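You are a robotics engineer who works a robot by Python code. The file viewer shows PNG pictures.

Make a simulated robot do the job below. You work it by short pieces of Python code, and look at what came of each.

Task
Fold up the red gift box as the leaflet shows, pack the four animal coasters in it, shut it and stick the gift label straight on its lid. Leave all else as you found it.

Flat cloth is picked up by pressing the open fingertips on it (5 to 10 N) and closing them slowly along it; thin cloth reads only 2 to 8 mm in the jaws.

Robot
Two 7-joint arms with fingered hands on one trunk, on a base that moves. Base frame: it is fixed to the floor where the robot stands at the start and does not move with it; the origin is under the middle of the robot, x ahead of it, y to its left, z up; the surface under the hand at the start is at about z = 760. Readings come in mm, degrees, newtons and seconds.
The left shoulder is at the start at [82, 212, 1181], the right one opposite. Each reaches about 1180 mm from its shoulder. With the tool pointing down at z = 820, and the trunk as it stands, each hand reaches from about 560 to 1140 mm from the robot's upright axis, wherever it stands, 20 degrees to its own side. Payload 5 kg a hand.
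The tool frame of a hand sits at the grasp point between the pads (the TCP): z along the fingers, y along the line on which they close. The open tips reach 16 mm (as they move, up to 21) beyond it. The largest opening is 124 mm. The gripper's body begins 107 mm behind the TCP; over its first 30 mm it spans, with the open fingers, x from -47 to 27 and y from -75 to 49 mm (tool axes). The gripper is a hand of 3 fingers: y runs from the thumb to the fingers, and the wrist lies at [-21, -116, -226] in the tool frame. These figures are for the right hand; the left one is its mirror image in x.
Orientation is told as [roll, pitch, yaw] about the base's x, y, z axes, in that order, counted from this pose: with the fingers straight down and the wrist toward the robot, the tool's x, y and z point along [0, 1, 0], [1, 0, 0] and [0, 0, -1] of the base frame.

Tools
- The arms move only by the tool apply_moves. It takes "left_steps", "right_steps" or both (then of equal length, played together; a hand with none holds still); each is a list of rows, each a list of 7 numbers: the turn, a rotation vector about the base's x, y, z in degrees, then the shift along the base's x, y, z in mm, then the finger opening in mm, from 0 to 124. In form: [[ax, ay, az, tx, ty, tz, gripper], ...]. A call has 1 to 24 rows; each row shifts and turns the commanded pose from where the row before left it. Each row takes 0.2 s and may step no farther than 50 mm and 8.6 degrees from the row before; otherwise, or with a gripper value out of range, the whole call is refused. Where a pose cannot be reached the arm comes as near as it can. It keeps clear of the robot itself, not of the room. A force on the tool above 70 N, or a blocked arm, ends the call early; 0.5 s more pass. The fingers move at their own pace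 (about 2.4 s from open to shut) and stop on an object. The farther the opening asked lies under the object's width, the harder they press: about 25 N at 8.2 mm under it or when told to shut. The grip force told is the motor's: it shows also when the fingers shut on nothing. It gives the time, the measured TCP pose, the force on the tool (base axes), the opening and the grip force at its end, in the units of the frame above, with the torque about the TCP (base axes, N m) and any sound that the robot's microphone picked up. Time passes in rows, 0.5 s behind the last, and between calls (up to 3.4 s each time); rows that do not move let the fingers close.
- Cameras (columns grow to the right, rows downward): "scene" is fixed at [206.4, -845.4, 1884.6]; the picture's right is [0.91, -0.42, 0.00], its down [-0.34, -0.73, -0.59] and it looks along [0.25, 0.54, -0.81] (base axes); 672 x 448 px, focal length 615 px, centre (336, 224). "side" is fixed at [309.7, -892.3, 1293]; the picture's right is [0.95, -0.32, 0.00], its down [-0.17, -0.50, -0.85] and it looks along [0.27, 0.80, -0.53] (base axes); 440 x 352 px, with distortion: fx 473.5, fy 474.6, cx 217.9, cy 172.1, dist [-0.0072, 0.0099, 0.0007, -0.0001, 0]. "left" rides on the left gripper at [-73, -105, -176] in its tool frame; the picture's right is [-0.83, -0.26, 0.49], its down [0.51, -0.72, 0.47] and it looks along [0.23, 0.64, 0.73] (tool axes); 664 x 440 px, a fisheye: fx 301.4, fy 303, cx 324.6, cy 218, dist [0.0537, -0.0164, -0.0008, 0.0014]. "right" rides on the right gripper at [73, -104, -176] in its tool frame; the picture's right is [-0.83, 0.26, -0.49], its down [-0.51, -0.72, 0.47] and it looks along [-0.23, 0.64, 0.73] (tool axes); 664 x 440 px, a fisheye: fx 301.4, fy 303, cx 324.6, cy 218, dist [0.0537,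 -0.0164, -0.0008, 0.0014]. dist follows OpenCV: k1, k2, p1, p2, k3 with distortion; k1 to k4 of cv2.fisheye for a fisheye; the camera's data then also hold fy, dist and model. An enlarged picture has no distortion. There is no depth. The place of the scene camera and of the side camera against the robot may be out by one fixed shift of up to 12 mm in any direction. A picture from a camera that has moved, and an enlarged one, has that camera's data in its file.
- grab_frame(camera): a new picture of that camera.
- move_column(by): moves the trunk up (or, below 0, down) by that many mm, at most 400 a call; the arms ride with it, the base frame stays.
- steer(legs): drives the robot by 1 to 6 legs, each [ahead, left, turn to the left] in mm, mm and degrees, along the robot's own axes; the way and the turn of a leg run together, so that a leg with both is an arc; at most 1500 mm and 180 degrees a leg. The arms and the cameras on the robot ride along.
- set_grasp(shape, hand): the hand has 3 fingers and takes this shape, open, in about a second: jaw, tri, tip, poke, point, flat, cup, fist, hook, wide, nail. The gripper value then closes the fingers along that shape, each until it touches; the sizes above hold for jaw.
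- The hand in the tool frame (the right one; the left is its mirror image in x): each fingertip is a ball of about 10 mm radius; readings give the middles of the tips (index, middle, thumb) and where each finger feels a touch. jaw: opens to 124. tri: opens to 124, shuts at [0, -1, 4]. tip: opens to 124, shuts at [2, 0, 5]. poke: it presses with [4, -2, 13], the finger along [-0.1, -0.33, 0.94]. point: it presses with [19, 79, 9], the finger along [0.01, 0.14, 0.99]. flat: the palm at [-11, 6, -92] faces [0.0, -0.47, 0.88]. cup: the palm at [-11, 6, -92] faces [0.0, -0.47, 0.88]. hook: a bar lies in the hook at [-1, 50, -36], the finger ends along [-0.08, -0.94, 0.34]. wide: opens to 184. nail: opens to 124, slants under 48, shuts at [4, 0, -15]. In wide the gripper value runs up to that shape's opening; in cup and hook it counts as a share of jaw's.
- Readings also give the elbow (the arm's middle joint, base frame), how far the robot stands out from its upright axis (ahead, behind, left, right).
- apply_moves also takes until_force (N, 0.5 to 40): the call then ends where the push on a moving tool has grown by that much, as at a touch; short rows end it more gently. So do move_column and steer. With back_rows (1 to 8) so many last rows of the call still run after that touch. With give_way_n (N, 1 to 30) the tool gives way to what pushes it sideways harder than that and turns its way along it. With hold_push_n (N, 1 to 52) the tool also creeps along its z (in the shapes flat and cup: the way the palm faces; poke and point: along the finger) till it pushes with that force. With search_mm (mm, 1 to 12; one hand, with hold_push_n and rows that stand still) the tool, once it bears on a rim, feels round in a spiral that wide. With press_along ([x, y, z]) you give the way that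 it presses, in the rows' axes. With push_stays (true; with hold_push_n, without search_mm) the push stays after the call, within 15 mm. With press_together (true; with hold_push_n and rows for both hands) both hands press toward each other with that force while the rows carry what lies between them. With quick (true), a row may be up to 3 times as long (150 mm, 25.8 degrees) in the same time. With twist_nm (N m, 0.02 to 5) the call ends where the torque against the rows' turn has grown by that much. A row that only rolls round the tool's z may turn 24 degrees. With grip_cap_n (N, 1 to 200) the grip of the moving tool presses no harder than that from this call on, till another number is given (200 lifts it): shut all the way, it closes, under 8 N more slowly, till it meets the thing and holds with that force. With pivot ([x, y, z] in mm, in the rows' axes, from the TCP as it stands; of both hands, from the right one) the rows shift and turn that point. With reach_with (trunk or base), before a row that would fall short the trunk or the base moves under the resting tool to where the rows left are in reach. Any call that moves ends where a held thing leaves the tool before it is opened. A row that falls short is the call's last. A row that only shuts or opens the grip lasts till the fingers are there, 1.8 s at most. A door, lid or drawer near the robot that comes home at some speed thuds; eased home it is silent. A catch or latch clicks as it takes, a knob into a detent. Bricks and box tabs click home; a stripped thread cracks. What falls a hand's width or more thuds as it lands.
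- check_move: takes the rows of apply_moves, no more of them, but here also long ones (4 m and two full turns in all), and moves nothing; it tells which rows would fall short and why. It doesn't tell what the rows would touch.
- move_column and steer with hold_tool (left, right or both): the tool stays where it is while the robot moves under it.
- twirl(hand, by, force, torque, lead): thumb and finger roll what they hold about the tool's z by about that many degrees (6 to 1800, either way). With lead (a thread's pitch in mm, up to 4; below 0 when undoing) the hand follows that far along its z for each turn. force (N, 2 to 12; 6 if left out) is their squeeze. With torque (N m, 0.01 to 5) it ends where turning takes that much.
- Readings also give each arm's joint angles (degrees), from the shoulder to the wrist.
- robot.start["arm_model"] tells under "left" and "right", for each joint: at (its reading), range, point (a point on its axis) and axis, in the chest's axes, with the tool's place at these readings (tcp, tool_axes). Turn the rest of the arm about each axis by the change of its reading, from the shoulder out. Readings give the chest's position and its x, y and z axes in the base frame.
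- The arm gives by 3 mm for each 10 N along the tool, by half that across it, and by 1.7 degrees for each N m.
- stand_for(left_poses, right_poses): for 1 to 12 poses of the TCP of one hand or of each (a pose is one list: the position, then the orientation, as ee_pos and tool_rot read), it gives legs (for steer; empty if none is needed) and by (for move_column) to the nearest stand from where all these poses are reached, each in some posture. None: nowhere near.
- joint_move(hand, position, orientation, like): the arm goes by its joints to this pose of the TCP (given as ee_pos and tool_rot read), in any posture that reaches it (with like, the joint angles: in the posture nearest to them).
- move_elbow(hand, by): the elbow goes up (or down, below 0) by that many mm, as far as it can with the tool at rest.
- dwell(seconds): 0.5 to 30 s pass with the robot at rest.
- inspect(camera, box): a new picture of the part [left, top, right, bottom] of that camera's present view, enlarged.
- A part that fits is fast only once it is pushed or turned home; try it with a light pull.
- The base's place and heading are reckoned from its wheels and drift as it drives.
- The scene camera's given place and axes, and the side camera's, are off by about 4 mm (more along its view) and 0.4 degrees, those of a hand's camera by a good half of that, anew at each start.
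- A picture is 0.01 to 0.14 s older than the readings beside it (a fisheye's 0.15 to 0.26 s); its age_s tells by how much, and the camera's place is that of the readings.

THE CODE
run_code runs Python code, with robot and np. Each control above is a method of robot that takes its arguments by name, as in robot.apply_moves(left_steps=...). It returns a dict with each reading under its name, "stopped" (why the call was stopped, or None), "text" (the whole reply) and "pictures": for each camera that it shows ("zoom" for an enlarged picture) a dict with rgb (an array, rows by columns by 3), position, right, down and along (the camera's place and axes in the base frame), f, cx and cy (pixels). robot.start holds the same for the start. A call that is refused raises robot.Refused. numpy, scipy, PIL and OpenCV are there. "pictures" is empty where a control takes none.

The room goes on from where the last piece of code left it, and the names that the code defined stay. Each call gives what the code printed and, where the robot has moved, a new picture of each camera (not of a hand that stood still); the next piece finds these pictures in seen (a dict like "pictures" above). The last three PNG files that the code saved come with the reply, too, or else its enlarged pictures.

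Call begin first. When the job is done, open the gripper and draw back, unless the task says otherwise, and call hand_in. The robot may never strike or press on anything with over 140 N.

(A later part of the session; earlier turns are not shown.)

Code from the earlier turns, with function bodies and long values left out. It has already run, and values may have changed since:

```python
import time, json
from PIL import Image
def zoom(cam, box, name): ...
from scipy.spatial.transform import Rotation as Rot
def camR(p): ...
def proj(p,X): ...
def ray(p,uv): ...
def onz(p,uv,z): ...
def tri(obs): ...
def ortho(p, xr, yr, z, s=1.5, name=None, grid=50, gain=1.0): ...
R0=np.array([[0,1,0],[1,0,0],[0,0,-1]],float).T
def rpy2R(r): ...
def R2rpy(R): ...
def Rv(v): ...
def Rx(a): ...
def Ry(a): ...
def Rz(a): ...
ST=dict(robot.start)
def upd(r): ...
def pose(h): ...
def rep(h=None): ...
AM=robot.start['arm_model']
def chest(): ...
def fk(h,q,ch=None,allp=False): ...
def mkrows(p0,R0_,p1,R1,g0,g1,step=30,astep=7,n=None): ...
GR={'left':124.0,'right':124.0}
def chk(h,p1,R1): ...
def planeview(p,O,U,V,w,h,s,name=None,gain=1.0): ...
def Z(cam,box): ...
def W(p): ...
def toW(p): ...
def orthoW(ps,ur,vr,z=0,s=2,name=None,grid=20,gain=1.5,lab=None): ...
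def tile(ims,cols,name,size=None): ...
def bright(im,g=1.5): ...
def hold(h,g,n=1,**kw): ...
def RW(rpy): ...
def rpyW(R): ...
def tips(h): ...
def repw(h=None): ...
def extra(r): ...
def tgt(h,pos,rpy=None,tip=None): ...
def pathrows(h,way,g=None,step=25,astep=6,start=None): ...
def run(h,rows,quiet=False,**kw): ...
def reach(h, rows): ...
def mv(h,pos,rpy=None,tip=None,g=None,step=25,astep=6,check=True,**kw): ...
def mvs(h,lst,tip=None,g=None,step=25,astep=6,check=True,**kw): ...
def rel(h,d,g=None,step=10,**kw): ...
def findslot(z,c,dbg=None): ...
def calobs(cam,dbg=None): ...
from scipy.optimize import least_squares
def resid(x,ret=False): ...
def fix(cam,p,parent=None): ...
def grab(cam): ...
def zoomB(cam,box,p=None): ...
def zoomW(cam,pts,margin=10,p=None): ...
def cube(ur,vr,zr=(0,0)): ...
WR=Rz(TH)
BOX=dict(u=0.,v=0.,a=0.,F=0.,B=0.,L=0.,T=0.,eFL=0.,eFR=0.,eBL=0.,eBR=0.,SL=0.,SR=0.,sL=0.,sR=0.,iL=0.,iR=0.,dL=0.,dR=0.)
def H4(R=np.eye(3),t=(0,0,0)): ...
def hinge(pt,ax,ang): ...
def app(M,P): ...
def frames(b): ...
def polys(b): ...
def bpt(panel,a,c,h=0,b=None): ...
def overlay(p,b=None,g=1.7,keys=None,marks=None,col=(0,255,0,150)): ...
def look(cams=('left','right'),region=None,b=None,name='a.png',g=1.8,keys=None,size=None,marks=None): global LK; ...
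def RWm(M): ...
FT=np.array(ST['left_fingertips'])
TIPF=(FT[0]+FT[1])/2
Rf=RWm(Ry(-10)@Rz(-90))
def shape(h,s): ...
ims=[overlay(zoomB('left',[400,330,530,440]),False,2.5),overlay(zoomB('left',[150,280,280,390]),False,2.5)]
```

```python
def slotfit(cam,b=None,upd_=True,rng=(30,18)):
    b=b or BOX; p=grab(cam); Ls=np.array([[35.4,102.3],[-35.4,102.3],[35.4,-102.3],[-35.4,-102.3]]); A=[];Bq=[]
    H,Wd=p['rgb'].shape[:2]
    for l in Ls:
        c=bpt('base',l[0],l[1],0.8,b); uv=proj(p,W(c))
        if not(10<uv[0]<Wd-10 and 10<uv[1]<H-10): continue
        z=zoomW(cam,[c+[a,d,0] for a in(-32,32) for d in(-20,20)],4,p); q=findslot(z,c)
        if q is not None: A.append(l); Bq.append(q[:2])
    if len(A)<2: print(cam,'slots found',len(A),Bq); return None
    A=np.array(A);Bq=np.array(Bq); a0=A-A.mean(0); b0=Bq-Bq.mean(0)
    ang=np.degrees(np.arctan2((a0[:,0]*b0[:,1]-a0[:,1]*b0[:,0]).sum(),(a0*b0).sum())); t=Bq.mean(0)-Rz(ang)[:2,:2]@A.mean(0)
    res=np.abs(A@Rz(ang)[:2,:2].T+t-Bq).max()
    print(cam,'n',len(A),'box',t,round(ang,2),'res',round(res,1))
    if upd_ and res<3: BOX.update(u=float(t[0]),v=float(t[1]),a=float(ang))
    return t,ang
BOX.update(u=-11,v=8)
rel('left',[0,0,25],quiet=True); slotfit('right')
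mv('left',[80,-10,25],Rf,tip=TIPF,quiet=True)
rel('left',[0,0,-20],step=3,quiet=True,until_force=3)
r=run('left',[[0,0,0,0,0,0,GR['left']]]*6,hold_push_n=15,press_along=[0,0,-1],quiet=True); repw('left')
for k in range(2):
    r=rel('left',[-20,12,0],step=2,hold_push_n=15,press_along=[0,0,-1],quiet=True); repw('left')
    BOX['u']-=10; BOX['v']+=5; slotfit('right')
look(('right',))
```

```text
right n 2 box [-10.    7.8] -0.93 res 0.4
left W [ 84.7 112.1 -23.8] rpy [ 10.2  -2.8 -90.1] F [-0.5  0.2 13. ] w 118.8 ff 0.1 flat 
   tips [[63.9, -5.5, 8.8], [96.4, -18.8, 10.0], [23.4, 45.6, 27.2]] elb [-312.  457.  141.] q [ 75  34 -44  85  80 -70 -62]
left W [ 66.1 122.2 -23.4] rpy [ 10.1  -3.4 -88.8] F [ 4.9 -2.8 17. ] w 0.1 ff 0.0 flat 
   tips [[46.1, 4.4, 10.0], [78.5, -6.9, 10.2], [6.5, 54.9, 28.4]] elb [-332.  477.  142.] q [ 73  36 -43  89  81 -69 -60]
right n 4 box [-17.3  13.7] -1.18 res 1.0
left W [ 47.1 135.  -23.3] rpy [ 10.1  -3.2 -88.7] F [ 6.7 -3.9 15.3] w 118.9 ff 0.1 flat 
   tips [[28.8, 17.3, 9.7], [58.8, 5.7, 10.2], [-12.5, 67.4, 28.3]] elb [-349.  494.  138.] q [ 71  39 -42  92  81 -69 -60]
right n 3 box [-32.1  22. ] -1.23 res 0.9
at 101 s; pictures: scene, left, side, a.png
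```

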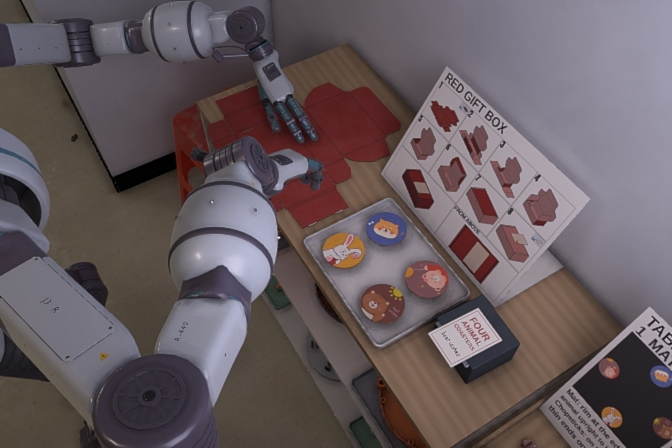

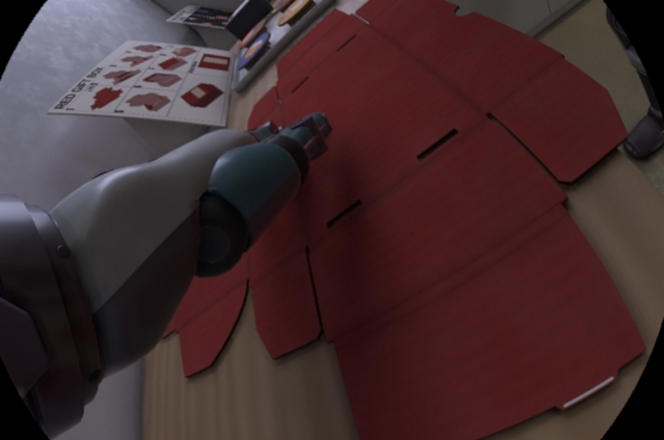

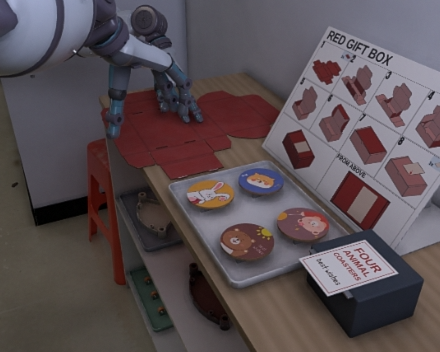

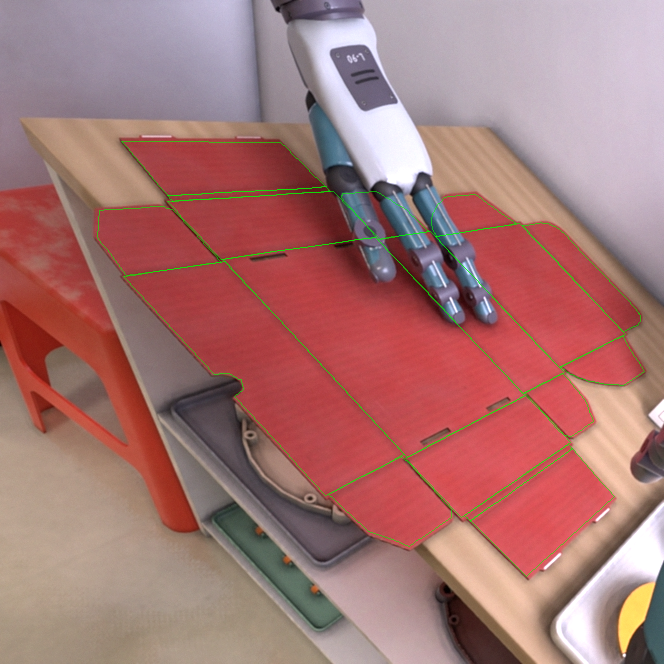

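```python
r=rel('left',[-19,0,0],step=2,hold_push_n=15,press_along=[0,0,-1],quiet=True)
BOX['u']-=14
rel('left',[3,0,60],quiet=True); slotfit('right')
mv('left',[BOX['u'],BOX['v']+40,90],[0,0,-90],quiet=True)
shape('left','jaw'); hold('left',124,2)
def Bx(u,v,z): return app(H4(Rz(BOX['a']),[BOX['u'],BOX['v'],0]),[u,v,z])
mv('left',Bx(5,0,40),[1.0,0,-90+BOX['a']],quiet=True); slotfit('left'); repw('left')
shape('right','flat'); print(ST['right_fingertips'])
TIPM=np.array([-15,131,-24.5])
for pit in (-10,-20):
    print(reach('right',pathrows('right',[tgt('right',Bx(-200,-30,40),[0,pit,10],TIPM),tgt('right',Bx(-170,-30,-22),[0,pit,10],TIPM),tgt('right',Bx(-112,-30,-15),[0,pit,10],TIPM),tgt('right',Bx(-50,-30,45),[0,pit,10],TIPM)])))
Image.new('RGB',(8,8)).save('a.png')
```

```text
right n 4 box [-52.3  24.1] 0.25 res 1.6
left n 3 box [-47.9  27.5] 0.05 res 12.9
left W [-48.9  22.8  38.7] rpy [  0.8  -0.1 -89.8] F [-1.  -0.5  0.6] w 122.4 ff 0.1 jaw 
   tips [[-58.0, -49.6, 34.4], [-33.3, -49.3, 34.2], [-48.6, 94.1, 36.8]] elb [-312.  454.  140.] q [ 75  34 -47 105  77 -79 -37]
[[14.9, 112.9, -22.8], [-15.4, 126.0, -18.8], [59.5, 63.0, -54.2]]
(False, 'right hand would fall short: row 2, 3, 4, 5, 6, 7 (row 2: joint 4 at its end (1 is at the shoulder); short by 45.0 mm and 2.0 degrees; another posture of the arm reaches the last pose; with reach_with the robot looks for a place from which the rows are in reach)\nright fingertips at the last pose, as now bent (base frame): [[421.0, 149.0, 800.0], [443.0, 124.0, 799.0], [357.0, 177.0, 823.0]]')
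(False, 'right hand would fall short: row 2, 3, 4, 5, 6, 7, 8 (row 2: joint 4 at its end (1 is at the shoulder); short by 42.0 mm and 3.0 degrees; another posture of the arm reaches the last pose; with reach_with the robot looks for a place from which the rows are in reach)\nright fingertips at the last pose, as now bent (base frame): [[423.0, 149.0, 798.0], [445.0, 124.0, 799.0], [355.0, 176.0, 811.0]]')
at 110 s; pictures: scene, right, left, side, a.png
```

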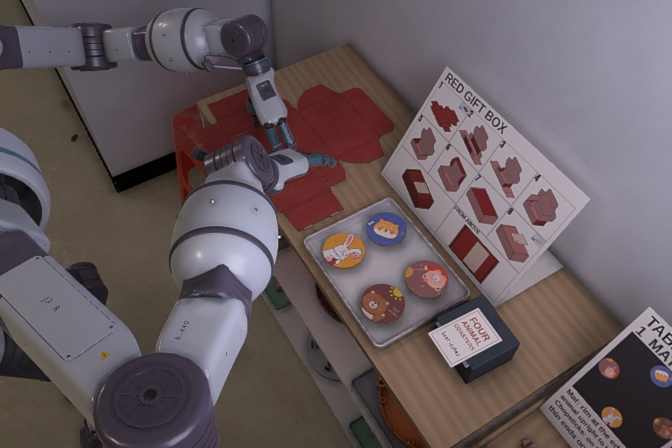

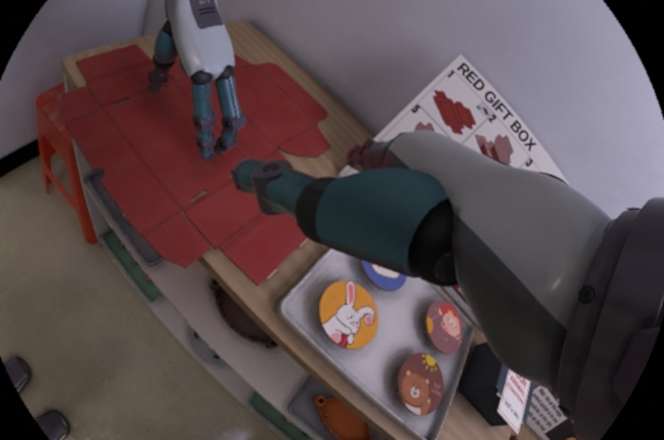

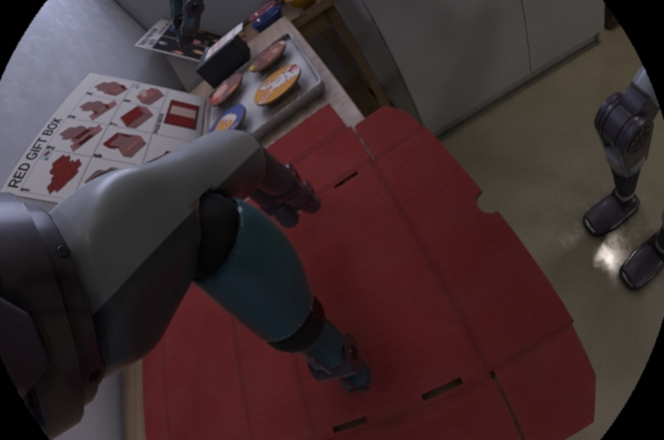

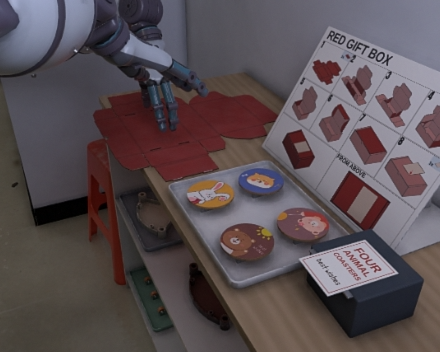

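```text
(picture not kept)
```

```python
r=upd(robot.move_column(by=130)); extra(r); repw(); print(ST['chest position'],ST['chest axes'],ST['trunk travel left (down, up)'],ST['robot x, y, heading'])
TIPM=np.array([-15.4,128,-20.5])
for pit,yw in ((-10,10),(-20,10),(-10,25)):
    print(reach('right',pathrows('right',[tgt('right',Bx(-200,-30,40),[0,pit,yw],TIPM),tgt('right',Bx(-160,-30,-22),[0,pit,yw],TIPM),tgt('right',Bx(-112,-30,-15),[0,pit,yw],TIPM),tgt('right',Bx(-50,-30,45),[0,pit,yw],TIPM)])))
```

```text
left W [-47.8  24.5 166.9] rpy [  0.9  -0.1 -89.9] F [ 0.6 -0.1  0.6] w 122.4 ff 0.2 jaw 
   tips [[-57.0, -47.9, 162.6], [-32.3, -47.7, 162.5], [-47.4, 95.8, 165.0]] elb [-341.  437.  275.] q [ 63  31 -45  98  76 -80 -41]
right W [-149.7 -249.1  294.2] rpy [ 0.4 -0.3 20.1] F [0.2 0.8 0.5] w 0.1 ff 0.0 flat 
   tips [[-43.1, -192.9, 325.9], [-21.2, -218.7, 318.0], [-102.3, -177.9, 353.4]] elb [-497. -621.  724.] q [-22 119  26 133  57 -37  62]
[-131.7, 72.2, 1325.8] [[0.9438, 0.0836, -0.3197], [-0.0882, 0.9961, 0.0001], [0.3184, 0.0281, 0.9475]] [-506.0, 57.0] [-158.0, 68.4, 5.1]
(False, 'right hand would fall short: row 4, 5, 6, 7, 9, 10 (row 4: joint 4 at its end (1 is at the shoulder); short by 25.0 mm and 1.0 degrees; another posture of the arm reaches the last pose; with reach_with the robot looks for a place from which the rows are in reach)\nright fingertips at the last pose, as now bent (base frame): [[429.0, 151.0, 817.0], [449.0, 125.0, 811.0], [366.0, 170.0, 834.0]]')
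(False, 'right hand would fall short: row 4, 5, 6, 8, 9, 10, 11 (row 4: joint 4 at its end (1 is at the shoulder); short by 24.0 mm and 1.0 degrees; another posture of the arm reaches the last pose; with reach_with the robot looks for a place from which the rows are in reach)\nright fingertips at the last pose, as now bent (base frame): [[427.0, 150.0, 815.0], [449.0, 124.0, 812.0], [363.0, 168.0, 823.0]]')
(False, 'right hand would fall short: row 5, 8, 9, 10 (row 5: joint 4 at its end (1 is at the shoulder); short by 26.0 mm and 1.0 degrees; another posture of the arm reaches the last pose; with reach_with the robot looks for a place from which the rows are in reach)\nright fingertips at the last pose, as now bent (base frame): [[423.0, 145.0, 817.0], [449.0, 125.0, 811.0], [357.0, 147.0, 835.0]]')
at 112 s; pictures: scene, right, left, side
```

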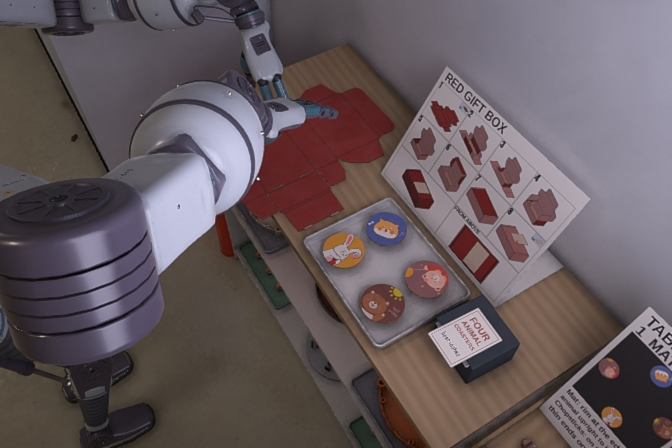

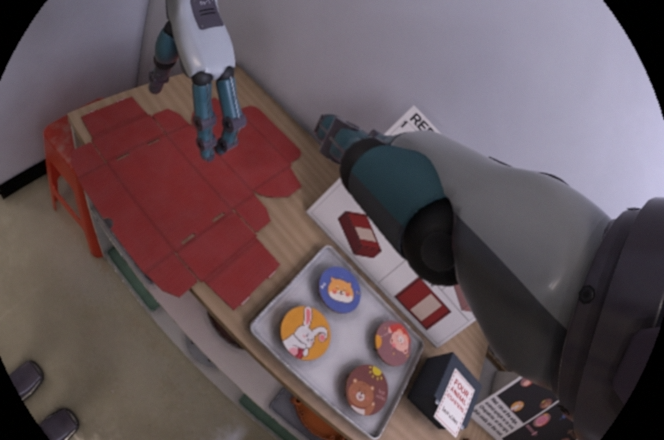

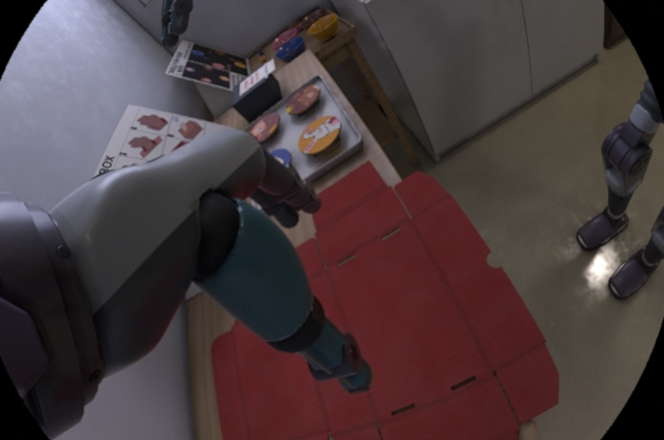

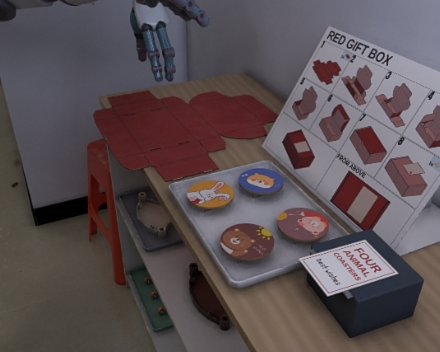

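```python
for k in range(3):
    try:
        r=upd(robot.move_elbow(hand='right',by=-180)); extra(r); repw('right')
    except robot.Refused as e: print(e); break
```

```text
* {'right hand out of reach, approached as far as the arm can': 'row 1'}
right W [-150.  -249.4  297.4] rpy [ 0.2 -0.5 20.1] F [ 1.2  0.2 -0.1] w 119.0 ff 0.1 flat 
   tips [[-44.4, -193.9, 329.0], [-21.5, -219.2, 322.4], [-102.9, -178.1, 356.7]] elb [-522. -660.  569.] q [-63 106  76 133  61 -55  47]
  * {'right hand out of reach, approached as far as the arm can': 'row 1'}
right W [-149.8 -249.4  297.5] rpy [ 0.2 -0.5 20.1] F [-0.4 -0.1  0.1] w 119.0 ff 0.1 flat 
   tips [[-44.2, -193.9, 329.1], [-21.3, -219.2, 322.5], [-102.7, -178.2, 356.8]] elb [-522. -660.  569.] q [-63 106  76 133  61 -55  47]
  * {'right hand out of reach, approached as far as the arm can': 'row 1'}
right W [-149.8 -249.4  297.5] rpy [ 0.2 -0.5 20.1] F [0.4 0.3 0.1] w 119.0 ff 0.0 flat 
   tips [[-44.2, -193.9, 329.1], [-21.3, -219.2, 322.5], [-102.7, -178.2, 356.8]] elb [-522. -660.  569.] q [-63 106  76 133  61 -55  47]
at 116 s; pictures: scene, right, side
```

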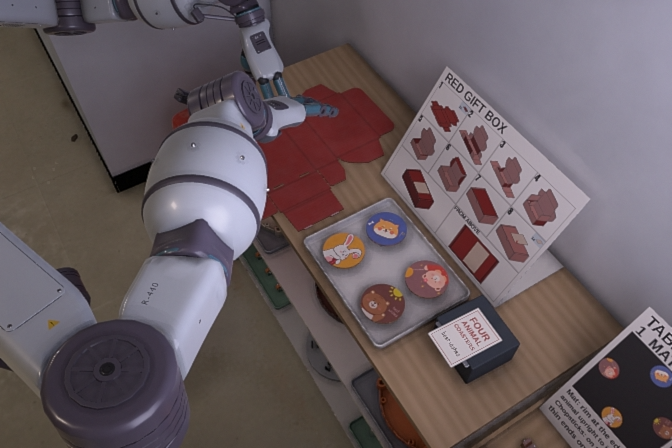

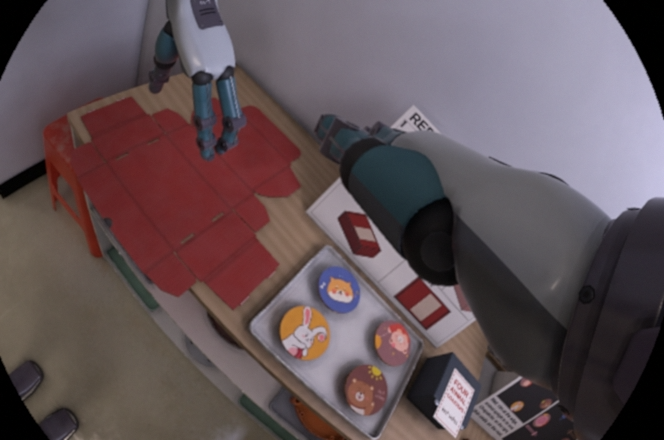

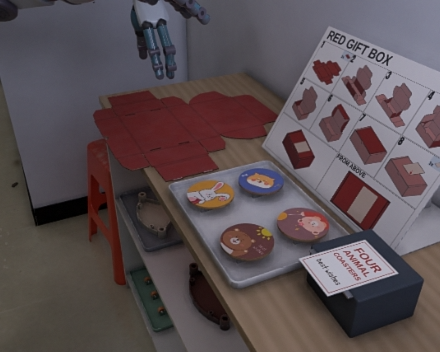

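```python
def ik(h,P,R,q0,wq=0.02,ch=None,margin=2):
    rg=np.array(AM[h]['range'],float); q0=np.clip(np.array(q0,float),rg[:,0]+margin+.01,rg[:,1]-margin-.01)
    def f(q):
        p,r=fk(h,q,ch); return np.r_[p-P,Rot.from_matrix(r@R.T).as_rotvec(degrees=True)*3,(q-q0)*wq]
    s=least_squares(f,q0,bounds=(rg[:,0]+margin,rg[:,1]-margin)); return s.x,np.linalg.norm(s.fun[:6])
P,R=tgt('right',[-130,-330,300],[0,-10,20])
q1,e=ik('right',P,R,[60,35,-45,110,50,-80,10]); print(q1,e)
q0=np.array(ST['right_joint angles'])
for t in np.linspace(0,1,7):
    p,r,pts,ax=fk('right',q0+(q1-q0)*t,allp=True); print(toW(p),toW(pts[3]),toW(pts[5]))
```

```text
[ 28.1  50.9   3.8 130.2  56.  -78.1  10.9] 0.01216401561006177
[-150.5 -249.   297.7] [-521.8 -659.5  570.1] [-253.4 -310.3  522.2]
[-153.2 -358.   321.7] [-598.7 -677.5  575.7] [-272.2 -379.5  545.6]
[-172.3 -436.4  331.1] [-665.5 -683.1  543. ] [-297.9 -435.9  552.4]
[-190.  -473.9  321.4] [-706.2 -675.8  480. ] [-318.  -471.   541.2]
[-190.2 -466.3  301.5] [-709.8 -655.6  400.9] [-321.1 -478.8  519.3]
[-167.6 -415.9  288.8] [-672.3 -622.9  323.7] [-302.2 -455.8  501.1]
[-130. -330.  300.] [-598.  -578.4  266.4] [-266.6 -402.5  502.1]
at 116 s; pictures: none, as the robot has not moved
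```

```python
def jm(h,pos,rpy,like,tip=None):
    P,R=tgt(h,pos,rpy,tip); r=upd(robot.joint_move(hand=h,position=[float(a) for a in P],orientation=[float(a) for a in R2rpy(R)],like=[float(a) for a in like])); extra(r); return r
jm('right',[-130,-330,300],[0,-10,20],q1); repw('right')
for pit,yw in ((-10,10),(-20,10),(-10,25)):
    print(reach('right',pathrows('right',[tgt('right',Bx(-170,-60,40),[0,pit,yw],TIPM),tgt('right',Bx(-155,-30,-22),[0,pit,yw],TIPM),tgt('right',Bx(-112,-30,-15),[0,pit,yw],TIPM),tgt('right',Bx(-50,-30,45),[0,pit,yw],TIPM)])))
```

```text
right W [-130.3 -330.1  300.4] rpy [-0.2 -9.9 20.2] F [-0.5  0.5  0.3] w 119.0 ff 0.0 flat 
   tips [[-31.2, -276.6, 350.8], [-7.4, -301.5, 346.6], [-93.4, -262.0, 369.8]] elb [-613. -625.  344.] q [ 27  62  -2 130  58 -68  17]
(True, 'every row is in reach\nright fingertips at the last pose, as now bent (base frame): [[428.0, 151.0, 812.0], [450.0, 125.0, 808.0], [367.0, 169.0, 831.0]]')
(True, 'every row is in reach\nright fingertips at the last pose, as now bent (base frame): [[427.0, 151.0, 811.0], [449.0, 125.0, 809.0], [363.0, 168.0, 820.0]]')
(True, 'every row is in reach\nright fingertips at the last pose, as now bent (base frame): [[422.0, 145.0, 813.0], [449.0, 126.0, 809.0], [358.0, 147.0, 832.0]]')
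at 122 s; pictures: scene, right, side
```

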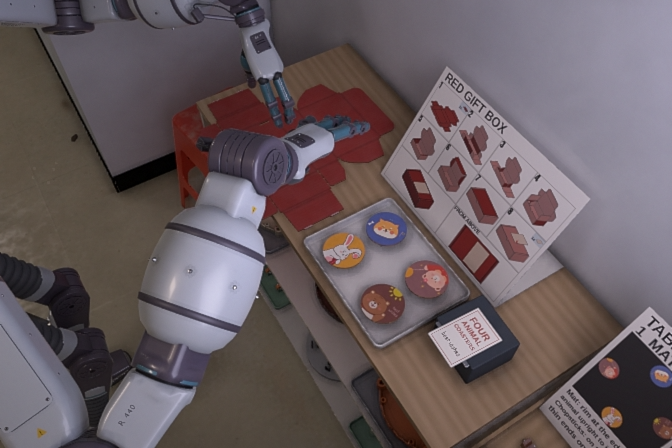

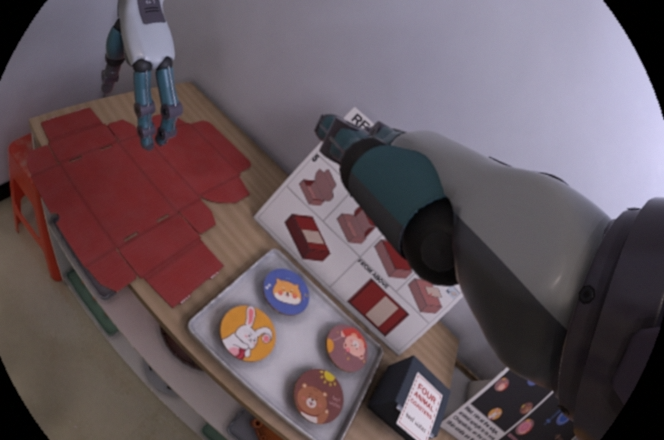

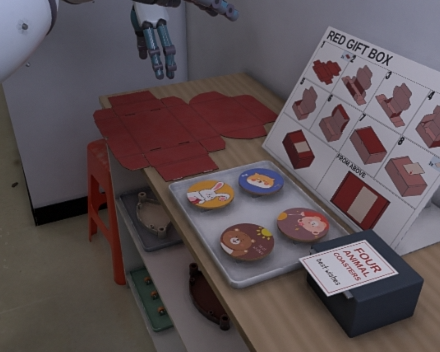

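```python
def press(h,N,n=6,stay=True,along=(0,0,-1),quiet=True):
    kw=dict(hold_push_n=N,press_along=[float(a) for a in along])
    if stay: kw['push_stays']=True
    return run(h,[[0,0,0,0,0,0,GR[h]]]*n,quiet=quiet,**kw)
slotfit('left'); slotfit('right')
mv('left',Bx(5,0,26),[1.0,0,-90+BOX['a']],quiet=True)
rel('left',[0,0,-14],step=2,until_force=3,quiet=True); press('left',12); repw('left')
OF=[0,-10,10]
mvs('right',[(Bx(-150,-120,120),OF),(Bx(-165,-40,40),OF),(Bx(-158,-35,-24),OF)],tip=TIPM,quiet=True); repw('right')
mv('right',Bx(-114,-35,-24),OF,tip=TIPM,quiet=True,step=10); repw('right')
look(('left','side'),cube((-230,30),(-150,200),(-30,60)))
```

```text
left n 4 box [-51.6  22.8] 0.62 res 0.5
right n 4 box [-57.4  22.6] 0.77 res 0.5
left W [-52.9  21.3  16.7] rpy [  1.4  -1.2 -89.3] F [-1.4  1.9 12.8] w 121.9 ff 0.1 jaw 
   tips [[-61.4, -51.3, 13.7], [-37.8, -50.0, 13.8], [-53.2, 93.9, 13.0]] elb [-382.  421.  225.] q [ 54  29 -48  89  73 -69 -52]
Traceback (most recent call last):
  File "code32", line 10, in <module>
    mvs('right',[(Bx(-150,-120,120),OF),(Bx(-165,-40,40),OF),(Bx(-158,-35,-24),OF)],tip=TIPM,quiet=True); repw('right')
    ~~~^^^^^^^^^^^^^^^^^^^^^^^^^^^^^^^^^^^^^^^^^^^^^^^^^^^^^^^^^^^^^^^^^^^^^^^^^^^^^^^^^^^^^^^^^^^^^^^^^
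  File "code12", line 54, in mvs
    if not ok: raise RuntimeError(t)
               ^^^^^^^^^^^^^^^^^^^^^
RuntimeError: right hand would fall short: row 8, 9, 10, 11, 12, 13, 14, 15 (row 8: joint 4 at its end (1 is at the shoulder); short by 12.0 mm and 0.0 degrees; another posture of the arm reaches the last pose; with reach_with the robot looks for a place from which the rows are in reach)
right fingertips at the last pose, as now bent (base frame): [[319.0, 130.0, 745.0], [340.0, 104.0, 741.0], [257.0, 148.0, 763.0]]
at 127 s; pictures: scene, left, side, 294_zoom.png, 295_zoom.png, 296_zoom.png
```

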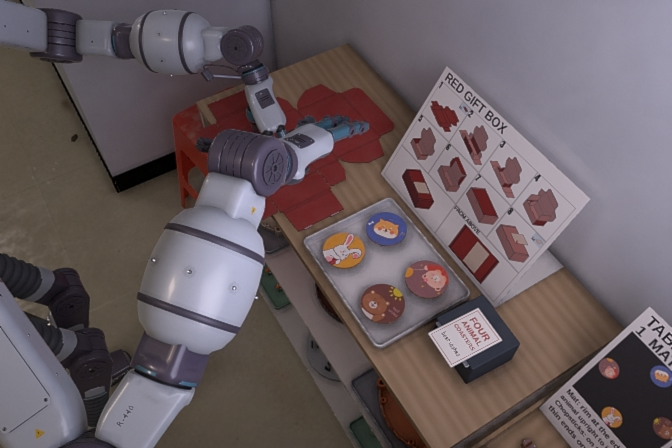

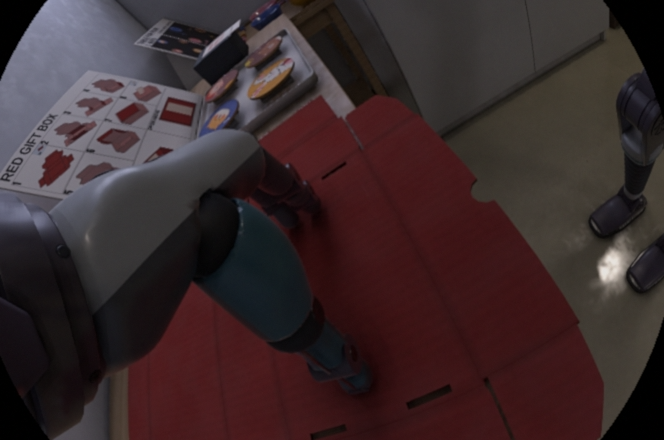

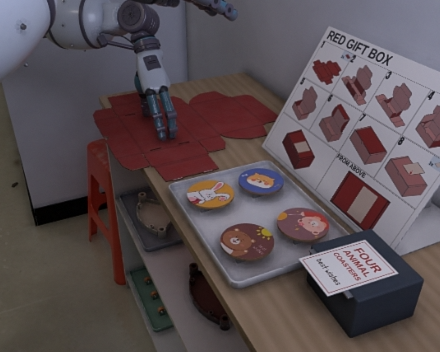

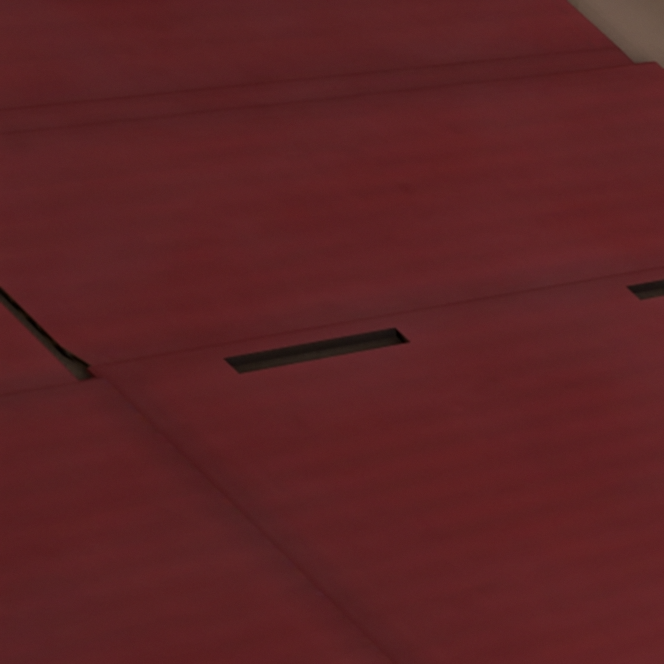

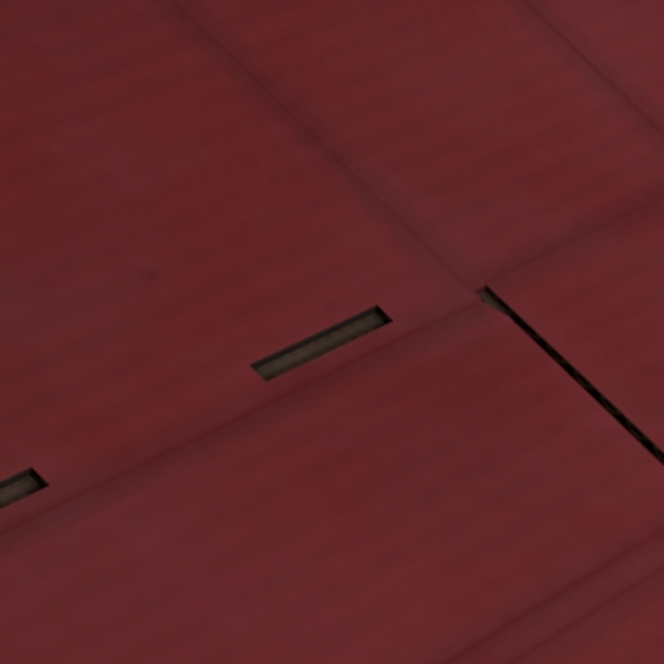

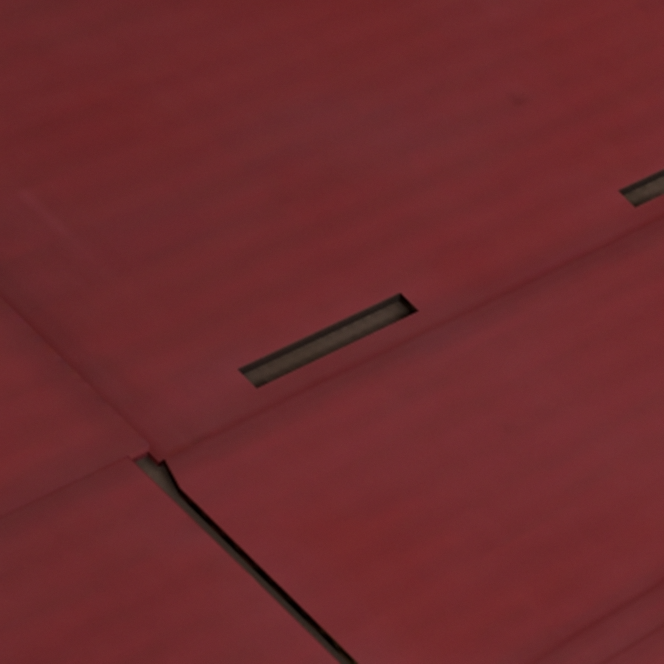

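```python
_tiny=Image.new('RGB',(8,8))
def Z(cam,box):
    p=robot.inspect(camera=cam, box=[int(round(b)) for b in box])['pictures']['zoom']
    return p
_Z=Z
import os
def Z(cam,box):
    p=_Z(cam,box)
    if not os.path.exists('a.png') or time.time()-os.path.getmtime('a.png')>20: _tiny.save('a.png')
    return p
BOX.update(u=-52.5,v=22.8,a=0.65)
mvs('right',[(Bx(-40,-220,130),OF),(Bx(-125,-120,40),OF),(Bx(-158,-40,10),OF),(Bx(-158,-35,-24),OF)],tip=TIPM,quiet=True); repw('right')
mv('right',Bx(-114,-35,-24),OF,tip=TIPM,quiet=True,step=10); repw('right')
look(('left','side'),cube((-230,30),(-150,200),(-30,60)))
```

```text
right W [-332.4  -22.5  -65. ] rpy [ -0.1 -10.2  10.2] F [-0.1 -0.4 -0.8] w 119.0 ff 0.0 flat 
   tips [[-225.8, 12.9, -14.0], [-206.7, -15.8, -18.2], [-284.6, 38.0, 4.7]] elb [-828. -341.  128.] q [ -5  20 -35 126 -23 -55  35]
right W [-291.9  -17.8  -68.2] rpy [ 0.2 -9.7  9.7] F [-0.8 -0.2 -1.6] w 119.0 ff 0.0 flat 
   tips [[-184.5, 16.6, -18.1], [-166.9, -11.4, -24.1], [-243.0, 42.1, 1.3]] elb [-791. -332.  113.] q [  0  18 -34 123 -20 -56  33]
at 134 s; pictures: scene, right, left, side, a.png
```

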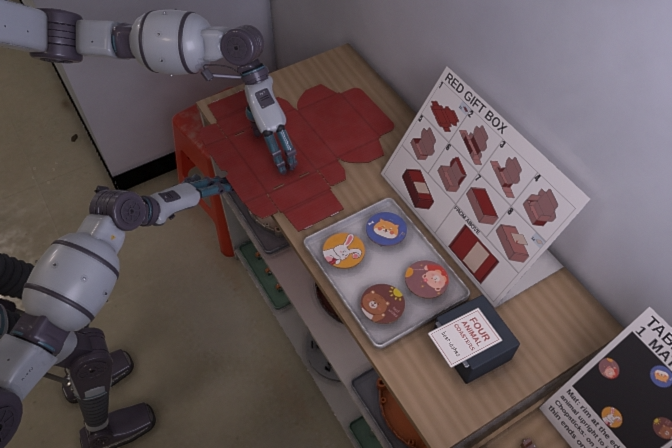

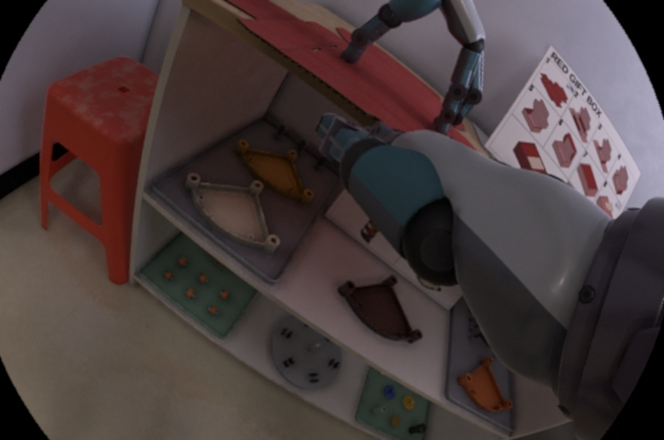

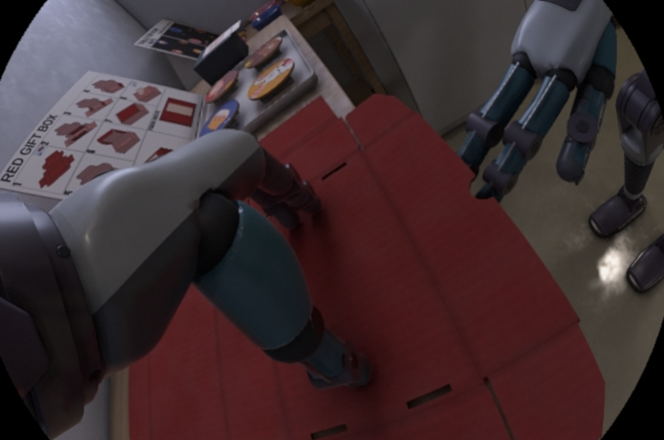

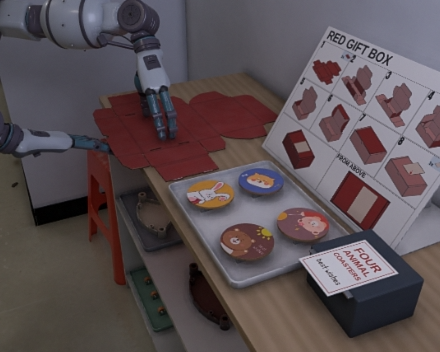

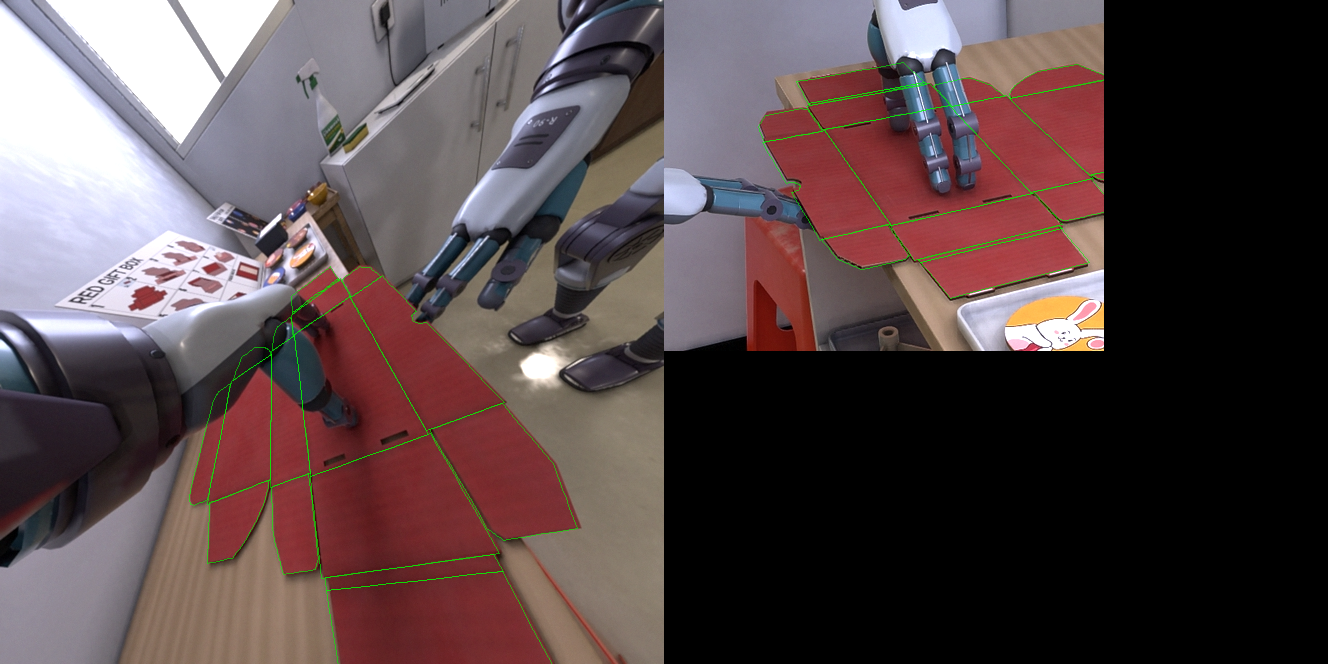

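```python
from scipy import ndimage as ndi
def gradimg(p,sig=1.2):
    if 'G' not in p:
        im=np.log(p['rgb'].astype(np.float32)+8)
        p['G']=(np.stack([ndi.gaussian_filter(im[...,c],sig,order=(0,1)) for c in range(3)],-1),np.stack([ndi.gaussian_filter(im[...,c],sig,order=(1,0)) for c in range(3)],-1))
    return p['G']
def edgescore(ps,b,keys):
    PP=polys(b); tot=0
    for p in ps:
        gx,gy=gradimg(p); H,Wd=gx.shape[:2]
        for k in keys:
            P=PP[k]; A=P; Bq=np.roll(P,-1,0); L=np.linalg.norm(Bq-A,axis=1); Q=[];Q2=[]
            for a,bb,l in zip(A,Bq,L):
                t=(np.arange(int(l/3)+1)+.5)/(int(l/3)+1); q=a+np.outer(t,bb-a); Q.append(q); Q2.append(q+(bb-a)/l)
            u=proj(p,W(np.concatenate(Q))); u2=proj(p,W(np.concatenate(Q2))); d=u2-u; n=np.c_[-d[:,1],d[:,0]]; n/=np.linalg.norm(n,axis=1,keepdims=True)+1e-9
            ok=(u[:,0]>0)&(u[:,0]<Wd-1)&(u[:,1]>0)&(u[:,1]<H-1); ii=np.round(u[ok]).astype(int)
            g=gx[ii[:,1],ii[:,0]]*n[ok,0:1]+gy[ii[:,1],ii[:,0]]*n[ok,1:2]
            tot+=np.minimum(np.linalg.norm(g,axis=1),0.08).sum()
    return tot
def fitang(ps,name,keys,lo,hi,st=1,setit=True):
    A=np.arange(lo,hi+.01,st); sc=np.array([edgescore(ps,{**BOX,name:a},keys) for a in A]); sc=ndi.gaussian_filter1d(sc,0.8)
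    a=float(A[sc.argmax()]); print(name,'=',a,'peak/med %.2f'%(sc.max()/np.median(sc)))
    if setit: BOX[name]=a
    return a
def arcF(th,r=45,off=11,v=-45):
    t=np.radians(th); return Bx(-66.7-r*np.cos(t)-off*np.sin(t),v,1+r*np.sin(t)-off*np.cos(t))
mv('right',Bx(-114,-45,-22),OF,tip=TIPM,quiet=True)
mvs('right',[(arcF(t),OF) for t in range(0,91,6)],tip=TIPM,step=6); repw()
REG=cube((-190,-60),(-160,200),(0,65))
ps=[zoomW(c,REG) for c in('left','side','scene')]; fitang(ps,'F',['F','eFL','eFR'],0,140); i1=overlay(ps[0])
mvs('right',[(arcF(t),OF) for t in range(84,29,-6)],tip=TIPM,step=6); repw('right')
ps=[zoomW(c,REG) for c in('left','side','scene')]; fitang(ps,'F',['F','eFL','eFR'],0,140); tile([i1,overlay(ps[0])],2,'a.png')
```

```text
* {'left_still pressing with': 12, 'left_touch': [None, [9.6, 73.3, 15.3], [-1.8, -68.7, 13.2]], 'right_touch': [None, [-21.3, 148.2, -30.4], None], "right joints allow a turn about the tool's z of": [30.0, -300.0]}
left W [-50.6  22.8  17. ] rpy [  1.3  -1.  -88.9] F [ 2.1 -0.1  7.1] w 113.4 ff 0.1 jaw 
   tips [[-58.6, -49.8, 13.8], [-33.1, -47.0, 14.0], [-53.0, 91.2, 11.9]] elb [-383.  416.  221.] q [ 54  29 -48  89  72 -69 -51]
right W [-250.5  -30.8    3.5] rpy [  0.  -10.    9.8] F [-3.3 -1.  -3.9] w 0.1 ff 0.1 flat 
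   tips [[-143.5, 3.9, 54.1], [-121.6, -24.0, 57.5], [-202.0, 29.3, 73.1]] elb [-742. -342.  108.] q [  6  19 -33 128 -13 -66  30]
F = 95.0 peak/med 1.28
  * {'left_still pressing with': 12, 'left_touch': [None, [10.7, 77.7, 15.4], [-3.1, -76.2, 12.4]], 'right_touch': [None, [-19.3, 132.8, -10.8], None], "right joints allow a turn about the tool's z of": [20.0, -300.0]}
right W [-289.1  -27.8  -21.1] rpy [ -0.5 -14.8  10.6] F [-12.1   1.4   5.9] w 0.1 ff 0.0 flat 
   tips [[-187.0, 7.8, 38.5], [-174.1, -19.3, 23.9], [-247.3, 32.4, 52.7]] elb [-797. -352.  120.] q [ -1  20 -34 128 -22 -56  34]
F = 140.0 peak/med 1.15
at 148 s; pictures: scene, right, side, a.png
```

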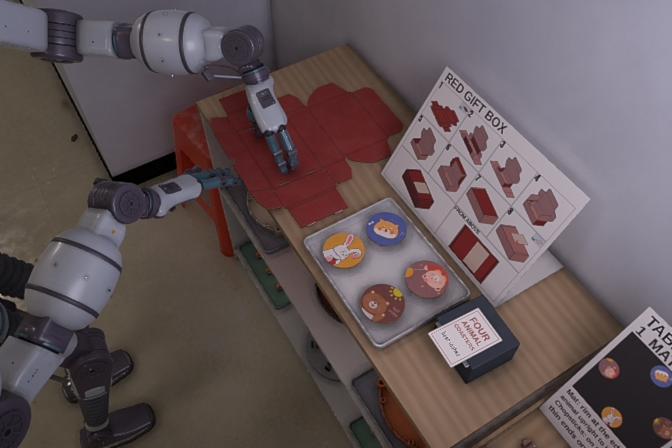

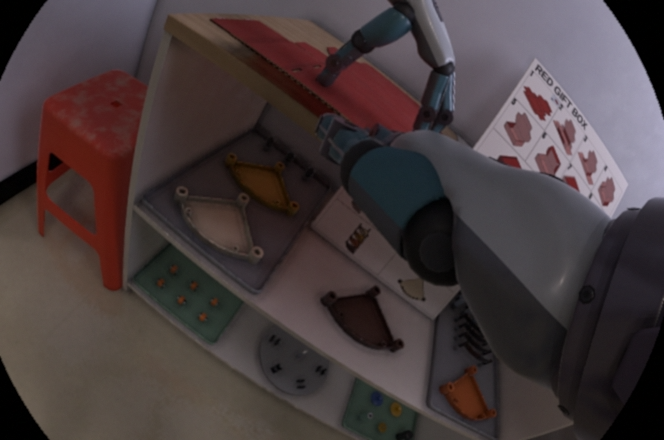

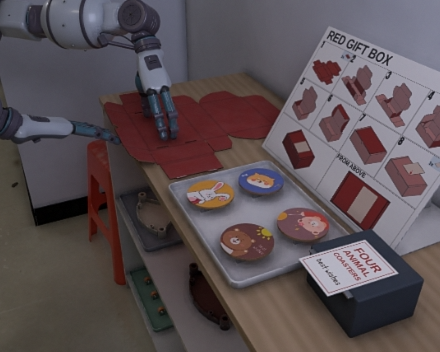

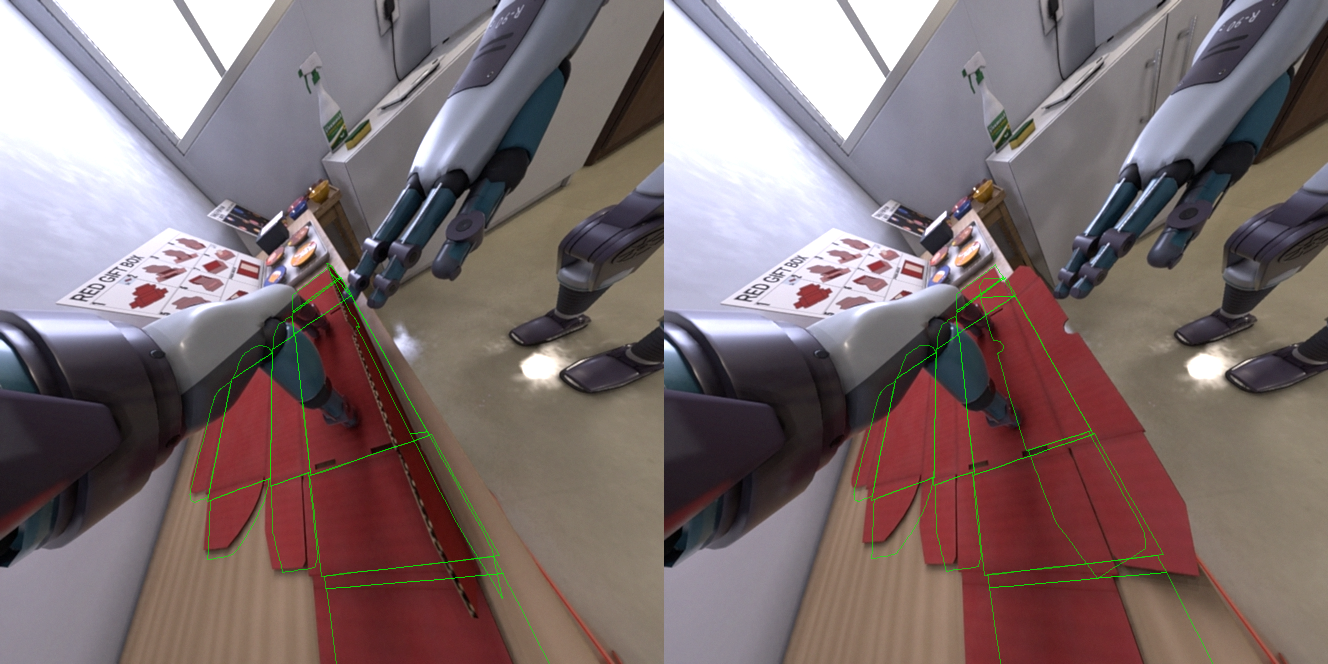

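```python
rel('right',[-12,0,6],step=3); repw()
rel('right',[-25,0,0],step=5); repw('right')
BOX.update(u=-41); slotfit('side')
ps=[zoomW(c,REG) for c in('left','side','scene')]; fitang(ps,'F',['F','eFL','eFR'],0,110); tile([overlay(p) for p in ps[:2]],2,'a.png')
```

```text
* {'left_still pressing with': 12, 'left_touch': [None, [10.6, 75.0, 15.9], [-4.8, -76.9, 12.4]], "right joints allow a turn about the tool's z of": [20.0, -300.0]}
left W [-52.3  21.4  16.9] rpy [  1.5  -1.4 -89.1] F [ 1.8 -2.9 12.9] w 112.1 ff 0.1 jaw 
   tips [[-60.5, -51.2, 14.1], [-35.7, -50.3, 13.9], [-54.7, 89.6, 13.2]] elb [-383.  418.  224.] q [ 54  28 -48  89  72 -69 -52]
right W [-298.9  -30.   -22.6] rpy [  0.1 -10.1  10.2] F [ 0.3 -0.   0. ] w 0.1 ff 0.1 flat 
   tips [[-192.1, 5.4, 28.2], [-176.0, -24.0, 17.6], [-250.9, 30.3, 47.2]] elb [-792. -349.  120.] q [  0  20 -34 129 -18 -61  32]
  * {'left_still pressing with': 12, 'left_touch': [None, [10.2, 75.4, 14.7], [-5.1, -77.0, 12.3]], "right joints allow a turn about the tool's z of": [20.0, -310.0]}
right W [-324.1  -29.3  -23.2] rpy [  0.1 -10.1  10.1] F [-0.4 -0.7  0.7] w 0.1 ff 0.0 flat 
   tips [[-217.3, 5.9, 27.6], [-201.0, -22.1, 18.0], [-276.0, 31.0, 46.6]] elb [-816. -350.  130.] q [ -3  21 -34 131 -20 -60  33]
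side n 2 box [-30.  25.] -2.52 res 0.4
F = 21.0 peak/med 1.93
at 155 s; pictures: scene, right, side, a.png
```

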